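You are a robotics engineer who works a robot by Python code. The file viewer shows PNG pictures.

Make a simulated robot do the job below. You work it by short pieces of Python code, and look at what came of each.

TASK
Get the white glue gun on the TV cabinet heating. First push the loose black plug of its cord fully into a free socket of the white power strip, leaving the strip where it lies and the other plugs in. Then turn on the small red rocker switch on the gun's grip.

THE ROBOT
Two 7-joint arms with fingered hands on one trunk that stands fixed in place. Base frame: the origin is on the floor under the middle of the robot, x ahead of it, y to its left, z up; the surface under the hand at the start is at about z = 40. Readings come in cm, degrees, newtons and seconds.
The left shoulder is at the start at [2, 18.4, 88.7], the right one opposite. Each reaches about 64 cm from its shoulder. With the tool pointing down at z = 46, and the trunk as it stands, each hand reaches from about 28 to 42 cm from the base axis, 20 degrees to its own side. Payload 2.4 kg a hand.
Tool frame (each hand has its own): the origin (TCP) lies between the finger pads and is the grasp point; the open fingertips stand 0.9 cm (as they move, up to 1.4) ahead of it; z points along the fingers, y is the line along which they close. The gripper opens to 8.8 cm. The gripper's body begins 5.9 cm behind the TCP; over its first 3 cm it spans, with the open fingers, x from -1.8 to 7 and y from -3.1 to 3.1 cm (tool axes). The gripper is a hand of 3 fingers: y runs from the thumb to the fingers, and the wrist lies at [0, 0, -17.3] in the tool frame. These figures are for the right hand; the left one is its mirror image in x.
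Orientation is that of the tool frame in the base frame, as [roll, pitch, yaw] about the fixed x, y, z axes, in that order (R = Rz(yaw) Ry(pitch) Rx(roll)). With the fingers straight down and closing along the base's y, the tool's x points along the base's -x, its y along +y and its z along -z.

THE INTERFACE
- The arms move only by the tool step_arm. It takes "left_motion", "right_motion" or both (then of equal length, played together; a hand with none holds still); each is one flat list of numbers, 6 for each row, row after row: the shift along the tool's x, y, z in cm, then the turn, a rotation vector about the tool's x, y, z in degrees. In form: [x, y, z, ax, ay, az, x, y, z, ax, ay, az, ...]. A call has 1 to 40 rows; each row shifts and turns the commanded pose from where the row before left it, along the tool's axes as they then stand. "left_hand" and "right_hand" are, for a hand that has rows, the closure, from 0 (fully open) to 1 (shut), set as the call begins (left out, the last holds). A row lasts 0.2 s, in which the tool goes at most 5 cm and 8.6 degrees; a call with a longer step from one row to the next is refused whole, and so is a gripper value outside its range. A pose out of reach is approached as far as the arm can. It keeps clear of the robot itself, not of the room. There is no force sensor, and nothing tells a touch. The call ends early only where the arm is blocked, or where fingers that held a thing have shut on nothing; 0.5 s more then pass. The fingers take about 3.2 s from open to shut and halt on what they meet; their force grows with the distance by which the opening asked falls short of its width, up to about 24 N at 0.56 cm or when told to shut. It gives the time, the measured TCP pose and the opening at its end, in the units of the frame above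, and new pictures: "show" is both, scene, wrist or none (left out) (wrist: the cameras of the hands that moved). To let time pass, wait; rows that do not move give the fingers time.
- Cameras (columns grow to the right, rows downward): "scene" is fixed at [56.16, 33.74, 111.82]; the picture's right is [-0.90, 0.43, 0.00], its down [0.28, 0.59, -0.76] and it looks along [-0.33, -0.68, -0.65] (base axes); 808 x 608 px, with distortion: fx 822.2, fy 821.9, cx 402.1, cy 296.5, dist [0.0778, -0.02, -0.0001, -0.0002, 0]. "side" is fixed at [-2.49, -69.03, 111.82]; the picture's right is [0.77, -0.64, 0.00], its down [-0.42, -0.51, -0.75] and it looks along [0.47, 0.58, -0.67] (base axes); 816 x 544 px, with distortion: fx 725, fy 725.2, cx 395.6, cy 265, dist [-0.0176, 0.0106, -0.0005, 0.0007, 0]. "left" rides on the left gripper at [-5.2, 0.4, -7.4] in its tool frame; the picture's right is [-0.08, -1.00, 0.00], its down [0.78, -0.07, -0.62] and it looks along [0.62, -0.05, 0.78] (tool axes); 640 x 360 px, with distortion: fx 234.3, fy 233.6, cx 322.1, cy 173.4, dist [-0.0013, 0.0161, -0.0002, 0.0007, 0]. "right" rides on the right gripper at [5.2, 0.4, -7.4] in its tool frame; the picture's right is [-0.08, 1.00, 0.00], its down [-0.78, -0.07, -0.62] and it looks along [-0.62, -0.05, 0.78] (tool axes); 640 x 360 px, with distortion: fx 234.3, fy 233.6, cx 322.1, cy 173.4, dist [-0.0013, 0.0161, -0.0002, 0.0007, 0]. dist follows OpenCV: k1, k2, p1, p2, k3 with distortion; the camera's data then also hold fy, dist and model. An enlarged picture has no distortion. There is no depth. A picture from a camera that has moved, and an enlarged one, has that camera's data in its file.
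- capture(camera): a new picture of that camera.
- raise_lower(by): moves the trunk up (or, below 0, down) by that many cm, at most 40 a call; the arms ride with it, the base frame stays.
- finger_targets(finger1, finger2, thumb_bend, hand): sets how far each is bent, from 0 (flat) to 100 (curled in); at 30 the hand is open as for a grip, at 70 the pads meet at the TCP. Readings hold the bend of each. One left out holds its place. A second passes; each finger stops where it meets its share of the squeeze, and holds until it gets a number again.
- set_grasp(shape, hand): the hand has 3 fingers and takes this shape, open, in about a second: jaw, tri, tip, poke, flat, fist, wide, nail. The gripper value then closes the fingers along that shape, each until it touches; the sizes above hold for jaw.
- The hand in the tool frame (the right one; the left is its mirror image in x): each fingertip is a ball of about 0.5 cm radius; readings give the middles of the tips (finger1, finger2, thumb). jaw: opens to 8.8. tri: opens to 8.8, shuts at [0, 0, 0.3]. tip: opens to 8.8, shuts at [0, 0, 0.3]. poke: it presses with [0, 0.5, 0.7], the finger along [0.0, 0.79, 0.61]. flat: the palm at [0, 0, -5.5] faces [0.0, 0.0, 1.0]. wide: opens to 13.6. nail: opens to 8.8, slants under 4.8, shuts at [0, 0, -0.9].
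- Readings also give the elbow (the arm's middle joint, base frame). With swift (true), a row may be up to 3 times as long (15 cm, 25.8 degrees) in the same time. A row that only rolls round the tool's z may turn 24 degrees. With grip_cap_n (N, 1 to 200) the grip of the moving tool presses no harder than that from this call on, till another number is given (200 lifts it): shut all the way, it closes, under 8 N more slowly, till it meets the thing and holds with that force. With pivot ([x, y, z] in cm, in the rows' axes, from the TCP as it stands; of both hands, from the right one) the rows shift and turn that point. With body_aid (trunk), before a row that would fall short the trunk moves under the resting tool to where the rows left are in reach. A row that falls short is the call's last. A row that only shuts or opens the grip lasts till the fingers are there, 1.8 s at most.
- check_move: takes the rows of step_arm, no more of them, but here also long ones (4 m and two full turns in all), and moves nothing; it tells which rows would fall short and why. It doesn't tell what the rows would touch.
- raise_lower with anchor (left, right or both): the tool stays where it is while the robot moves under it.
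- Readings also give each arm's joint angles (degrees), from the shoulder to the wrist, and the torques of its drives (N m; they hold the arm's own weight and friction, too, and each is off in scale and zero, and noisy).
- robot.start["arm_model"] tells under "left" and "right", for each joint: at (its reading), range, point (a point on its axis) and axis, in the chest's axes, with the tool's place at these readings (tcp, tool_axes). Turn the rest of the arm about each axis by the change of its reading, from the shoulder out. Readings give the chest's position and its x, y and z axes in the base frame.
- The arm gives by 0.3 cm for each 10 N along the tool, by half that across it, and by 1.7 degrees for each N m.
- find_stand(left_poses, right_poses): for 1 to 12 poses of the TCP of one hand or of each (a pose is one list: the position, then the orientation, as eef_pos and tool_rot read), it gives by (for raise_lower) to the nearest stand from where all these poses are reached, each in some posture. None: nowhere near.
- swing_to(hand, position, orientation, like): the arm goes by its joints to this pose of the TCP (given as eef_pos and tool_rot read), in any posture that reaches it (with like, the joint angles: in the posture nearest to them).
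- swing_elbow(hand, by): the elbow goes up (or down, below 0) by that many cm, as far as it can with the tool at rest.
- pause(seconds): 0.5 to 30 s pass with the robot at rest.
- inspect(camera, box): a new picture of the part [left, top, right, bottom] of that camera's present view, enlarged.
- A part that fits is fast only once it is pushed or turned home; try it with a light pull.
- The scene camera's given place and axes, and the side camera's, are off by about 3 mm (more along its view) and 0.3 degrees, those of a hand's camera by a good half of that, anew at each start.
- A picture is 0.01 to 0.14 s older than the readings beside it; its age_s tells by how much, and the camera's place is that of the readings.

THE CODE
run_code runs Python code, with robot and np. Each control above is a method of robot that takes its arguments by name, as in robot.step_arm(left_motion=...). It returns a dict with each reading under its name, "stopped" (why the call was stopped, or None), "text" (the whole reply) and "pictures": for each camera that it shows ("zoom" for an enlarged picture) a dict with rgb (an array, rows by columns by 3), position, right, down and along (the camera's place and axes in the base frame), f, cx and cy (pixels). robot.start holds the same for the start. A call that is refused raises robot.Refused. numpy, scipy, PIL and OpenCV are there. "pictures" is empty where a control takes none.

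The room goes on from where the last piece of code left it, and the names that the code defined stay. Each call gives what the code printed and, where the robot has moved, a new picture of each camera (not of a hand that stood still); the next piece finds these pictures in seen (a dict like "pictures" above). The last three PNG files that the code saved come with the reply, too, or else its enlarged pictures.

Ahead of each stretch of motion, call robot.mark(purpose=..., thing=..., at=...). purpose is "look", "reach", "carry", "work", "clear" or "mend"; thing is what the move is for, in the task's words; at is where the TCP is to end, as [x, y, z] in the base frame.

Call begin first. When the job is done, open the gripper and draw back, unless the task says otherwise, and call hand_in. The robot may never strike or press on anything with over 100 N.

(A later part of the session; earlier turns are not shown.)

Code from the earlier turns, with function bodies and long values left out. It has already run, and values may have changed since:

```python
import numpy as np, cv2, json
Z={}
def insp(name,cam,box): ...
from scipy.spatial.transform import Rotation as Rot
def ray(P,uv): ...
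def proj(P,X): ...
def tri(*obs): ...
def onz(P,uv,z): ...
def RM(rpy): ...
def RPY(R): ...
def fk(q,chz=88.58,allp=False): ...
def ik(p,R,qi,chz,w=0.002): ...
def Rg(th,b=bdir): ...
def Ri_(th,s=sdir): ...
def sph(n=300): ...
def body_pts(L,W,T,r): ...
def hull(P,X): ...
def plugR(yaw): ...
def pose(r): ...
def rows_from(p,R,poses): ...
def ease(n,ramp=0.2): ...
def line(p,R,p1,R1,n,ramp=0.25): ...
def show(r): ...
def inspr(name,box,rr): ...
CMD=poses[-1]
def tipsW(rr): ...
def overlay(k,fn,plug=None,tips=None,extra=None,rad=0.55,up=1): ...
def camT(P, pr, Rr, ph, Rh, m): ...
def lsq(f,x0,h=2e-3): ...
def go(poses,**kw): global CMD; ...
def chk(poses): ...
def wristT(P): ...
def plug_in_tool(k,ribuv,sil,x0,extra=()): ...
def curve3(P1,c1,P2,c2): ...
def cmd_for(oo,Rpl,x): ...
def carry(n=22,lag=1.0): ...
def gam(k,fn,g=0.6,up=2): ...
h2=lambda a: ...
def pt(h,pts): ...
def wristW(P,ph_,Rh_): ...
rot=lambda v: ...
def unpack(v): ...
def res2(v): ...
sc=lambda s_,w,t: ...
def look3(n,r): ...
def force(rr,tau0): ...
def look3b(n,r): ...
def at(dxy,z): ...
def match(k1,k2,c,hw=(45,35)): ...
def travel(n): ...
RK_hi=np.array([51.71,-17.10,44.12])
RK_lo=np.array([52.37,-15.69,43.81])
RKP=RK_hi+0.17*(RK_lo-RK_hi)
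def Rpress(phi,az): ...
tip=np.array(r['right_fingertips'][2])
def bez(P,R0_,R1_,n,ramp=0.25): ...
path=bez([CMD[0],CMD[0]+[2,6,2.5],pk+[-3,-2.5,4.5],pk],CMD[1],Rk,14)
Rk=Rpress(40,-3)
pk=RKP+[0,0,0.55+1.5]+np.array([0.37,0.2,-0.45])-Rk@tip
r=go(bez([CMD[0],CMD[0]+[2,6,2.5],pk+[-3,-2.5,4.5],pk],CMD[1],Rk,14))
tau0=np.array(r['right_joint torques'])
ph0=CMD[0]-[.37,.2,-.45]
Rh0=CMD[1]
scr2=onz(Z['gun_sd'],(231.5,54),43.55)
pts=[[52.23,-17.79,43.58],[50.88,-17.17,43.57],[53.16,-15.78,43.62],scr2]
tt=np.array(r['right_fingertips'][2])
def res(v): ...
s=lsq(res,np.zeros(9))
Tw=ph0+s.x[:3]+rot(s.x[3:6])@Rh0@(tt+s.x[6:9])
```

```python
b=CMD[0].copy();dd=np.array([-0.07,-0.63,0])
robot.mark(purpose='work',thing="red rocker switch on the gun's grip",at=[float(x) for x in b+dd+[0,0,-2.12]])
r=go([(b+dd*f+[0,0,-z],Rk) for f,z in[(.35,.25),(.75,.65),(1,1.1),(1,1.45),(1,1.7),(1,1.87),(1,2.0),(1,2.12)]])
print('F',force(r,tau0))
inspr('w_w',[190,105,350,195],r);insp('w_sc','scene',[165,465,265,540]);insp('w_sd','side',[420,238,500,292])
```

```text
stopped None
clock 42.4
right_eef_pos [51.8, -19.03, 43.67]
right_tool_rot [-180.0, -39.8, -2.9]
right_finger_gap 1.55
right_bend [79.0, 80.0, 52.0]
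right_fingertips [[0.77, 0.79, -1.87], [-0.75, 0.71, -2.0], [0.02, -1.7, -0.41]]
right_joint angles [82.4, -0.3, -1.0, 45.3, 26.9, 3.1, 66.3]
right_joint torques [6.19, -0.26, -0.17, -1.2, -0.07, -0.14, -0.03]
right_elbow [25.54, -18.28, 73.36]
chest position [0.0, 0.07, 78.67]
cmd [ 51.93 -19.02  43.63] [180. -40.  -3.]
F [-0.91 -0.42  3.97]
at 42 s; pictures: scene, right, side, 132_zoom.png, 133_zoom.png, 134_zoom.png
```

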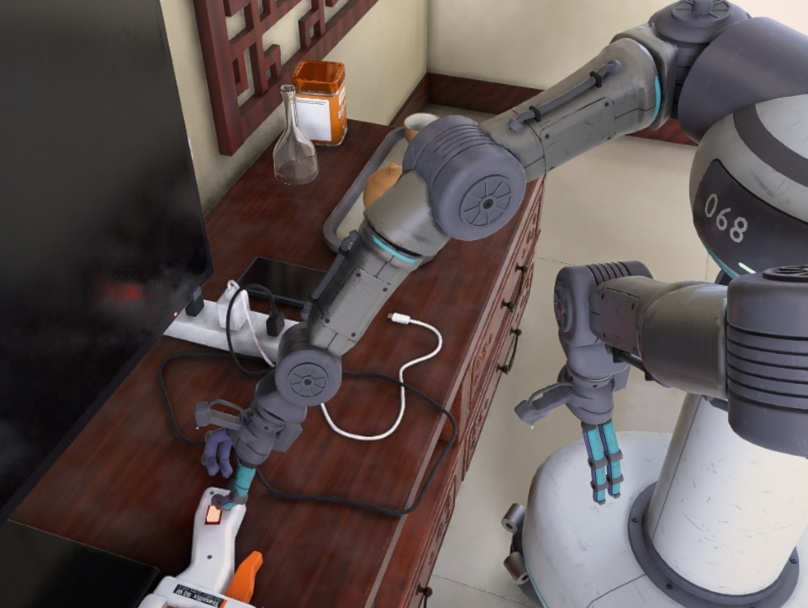

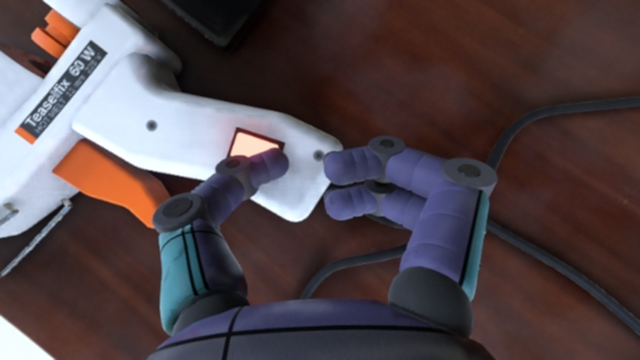

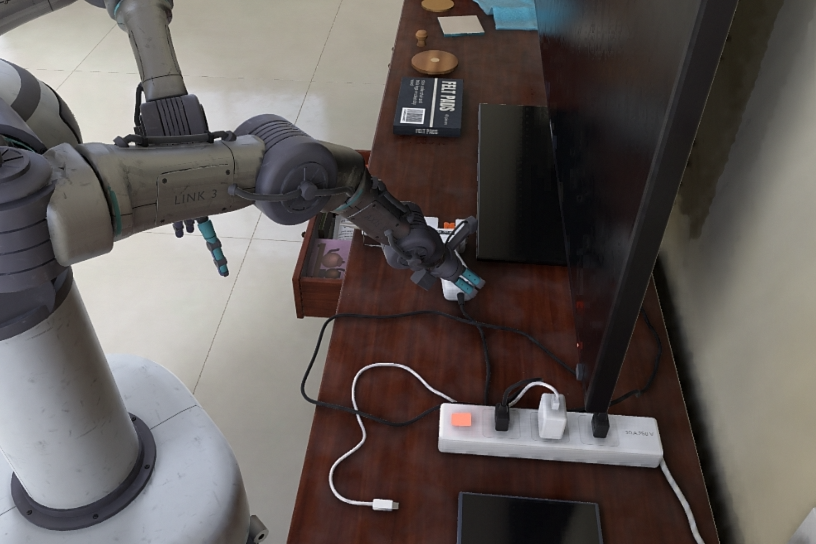

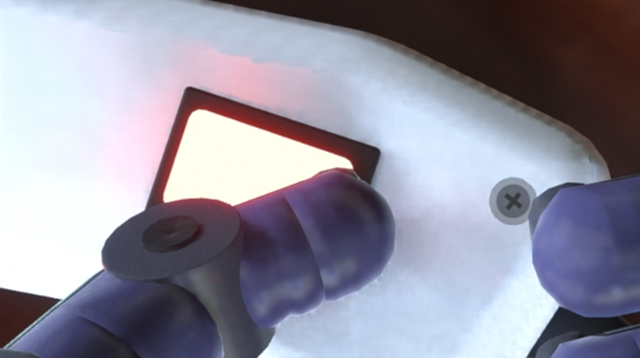

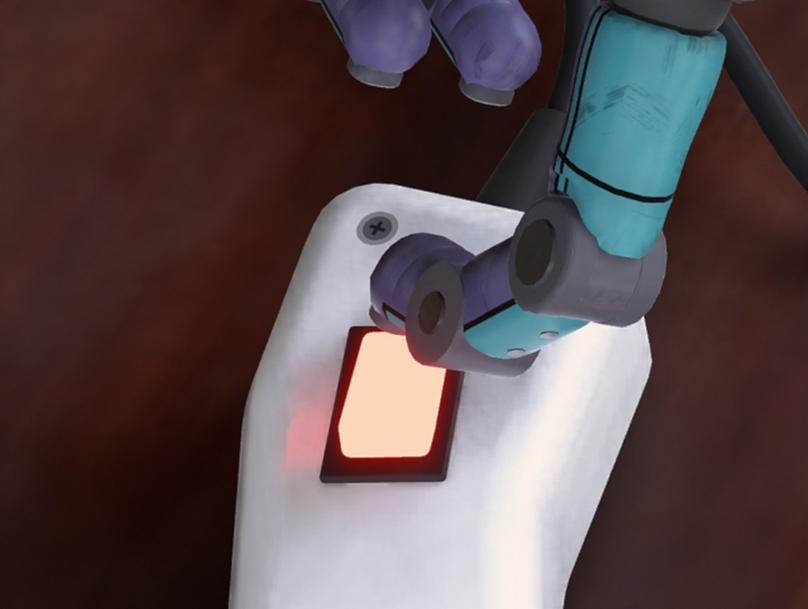

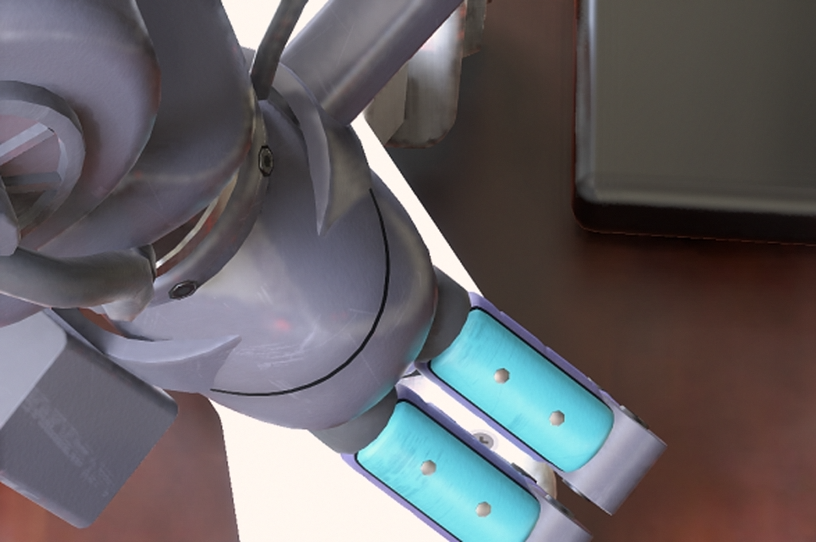

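```python
pe=np.array([41.,-21.,57.])
robot.mark(purpose='clear',thing='white glue gun',at=[float(x) for x in pe])
r=go(bez([CMD[0],CMD[0]+[0,0,5],pe+[5,1,-3],pe],Rk,Rk,11,0.3))
r=robot.set_grasp(shape='jaw',hand='right');show(r)
insp('x_sc','scene',[235,290,335,365]);insp('x_sd','side',[470,392,550,445]);travel('x')
insp('x_gun','scene',[165,465,265,540]);insp('x_strip','side',[425,345,680,500]);insp('x_strip2','scene',[160,260,350,400])
```

```text
stopped None
clock 44.8
right_eef_pos [40.77, -21.21, 57.01]
right_tool_rot [-180.0, -39.8, -2.9]
right_finger_gap 1.62
right_bend [79.0, 80.0, 52.0]
right_fingertips [[0.77, 0.79, -1.87], [-0.75, 0.71, -2.0], [-0.04, -1.79, -0.3]]
right_joint angles [128.1, 14.4, 4.9, 115.9, 13.4, 28.6, 65.9]
right_joint torques [6.32, -1.26, 0.71, -1.19, -0.01, 0.11, 0.02]
right_elbow [22.0, -24.32, 90.82]
chest position [0.04, 0.07, 78.56]
cmd [ 41. -21.  57.] [180. -40.  -3.]
stopped None
clock 45.7
right_eef_pos [40.79, -21.2, 56.98]
right_tool_rot [-180.0, -39.8, -2.9]
right_finger_gap 8.73
right_bend [32.0, 32.0, 31.0]
right_fingertips [[0.8, 4.72, 0.44], [-0.85, 4.69, 0.41], [0.1, -4.92, 0.29]]
right_joint angles [128.1, 14.4, 4.9, 115.8, 13.4, 28.6, 65.9]
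right_joint torques [6.36, -0.73, 0.65, -1.03, -0.07, 0.15, 0.0]
right_elbow [22.27, -24.31, 90.84]
chest position [0.04, 0.06, 78.56]
((751, 388), 0.7535219788551331) ((333, 203), 0.9596138000488281)
travel since touch [2.89 0.52 3.27]
at 46 s; pictures: scene, right, side, 140_zoom.png, 141_zoom.png, 142_zoom.png
```

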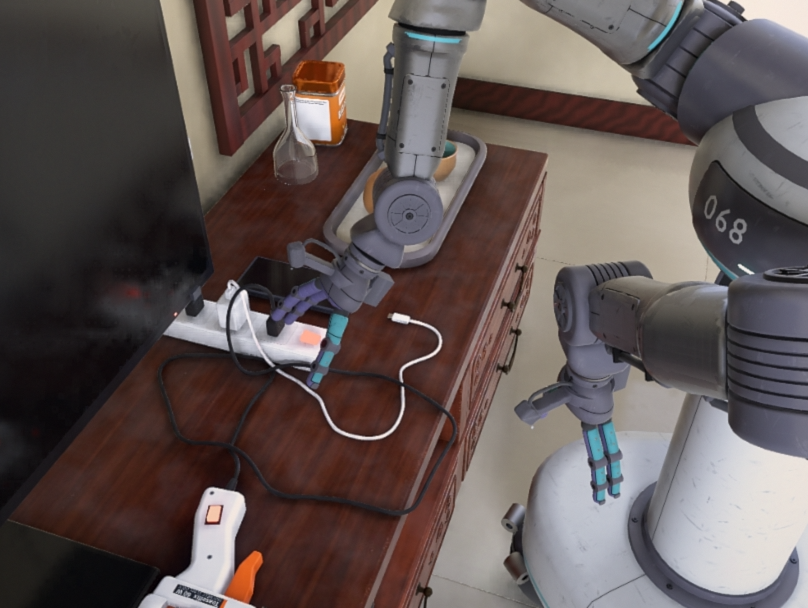

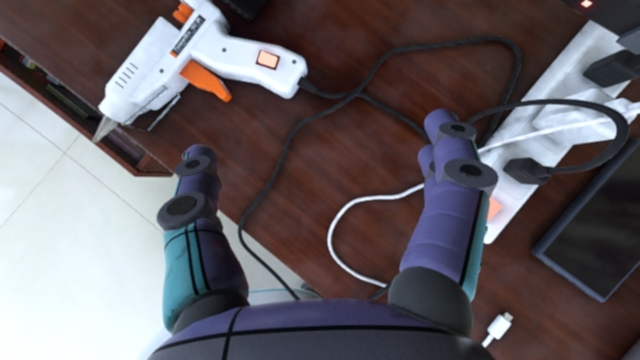

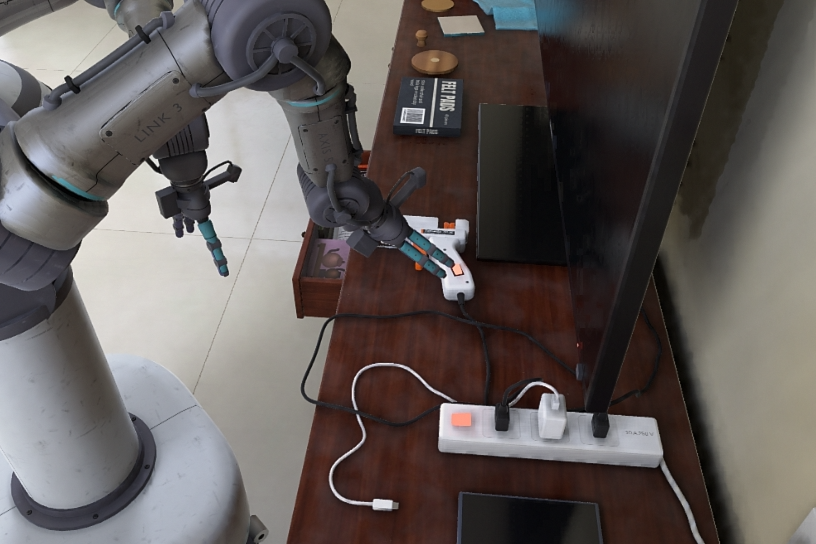

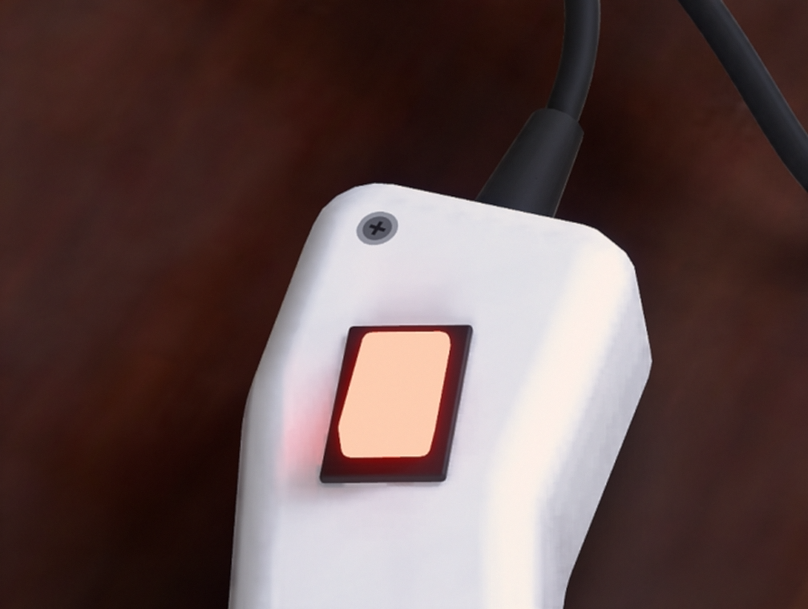

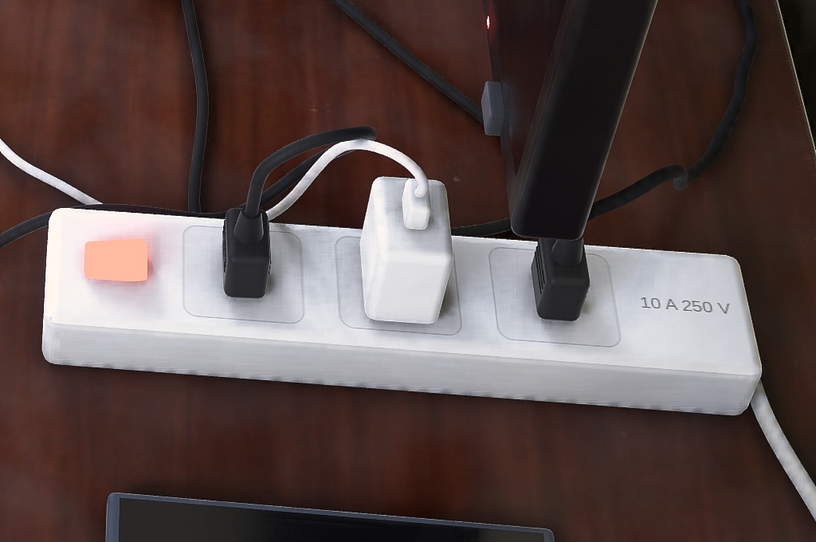

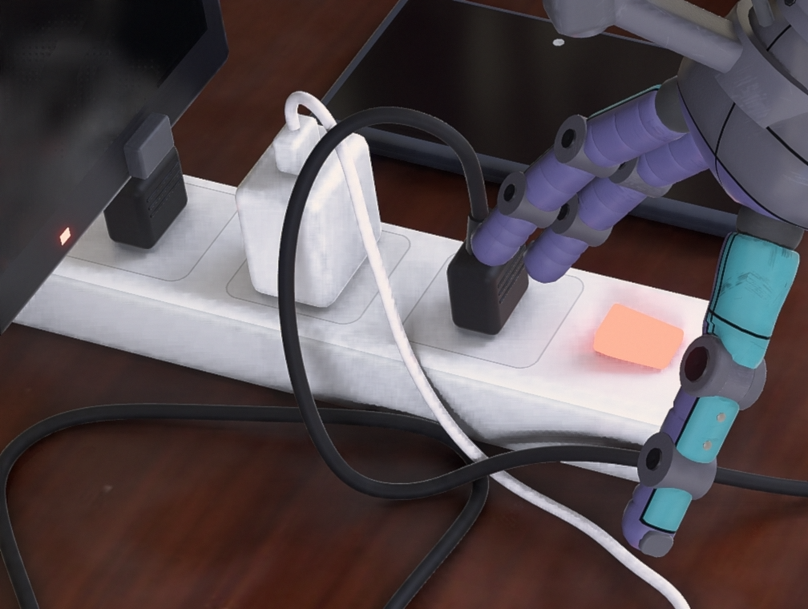

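Request:
hand_in()

```text
Handed in.
```

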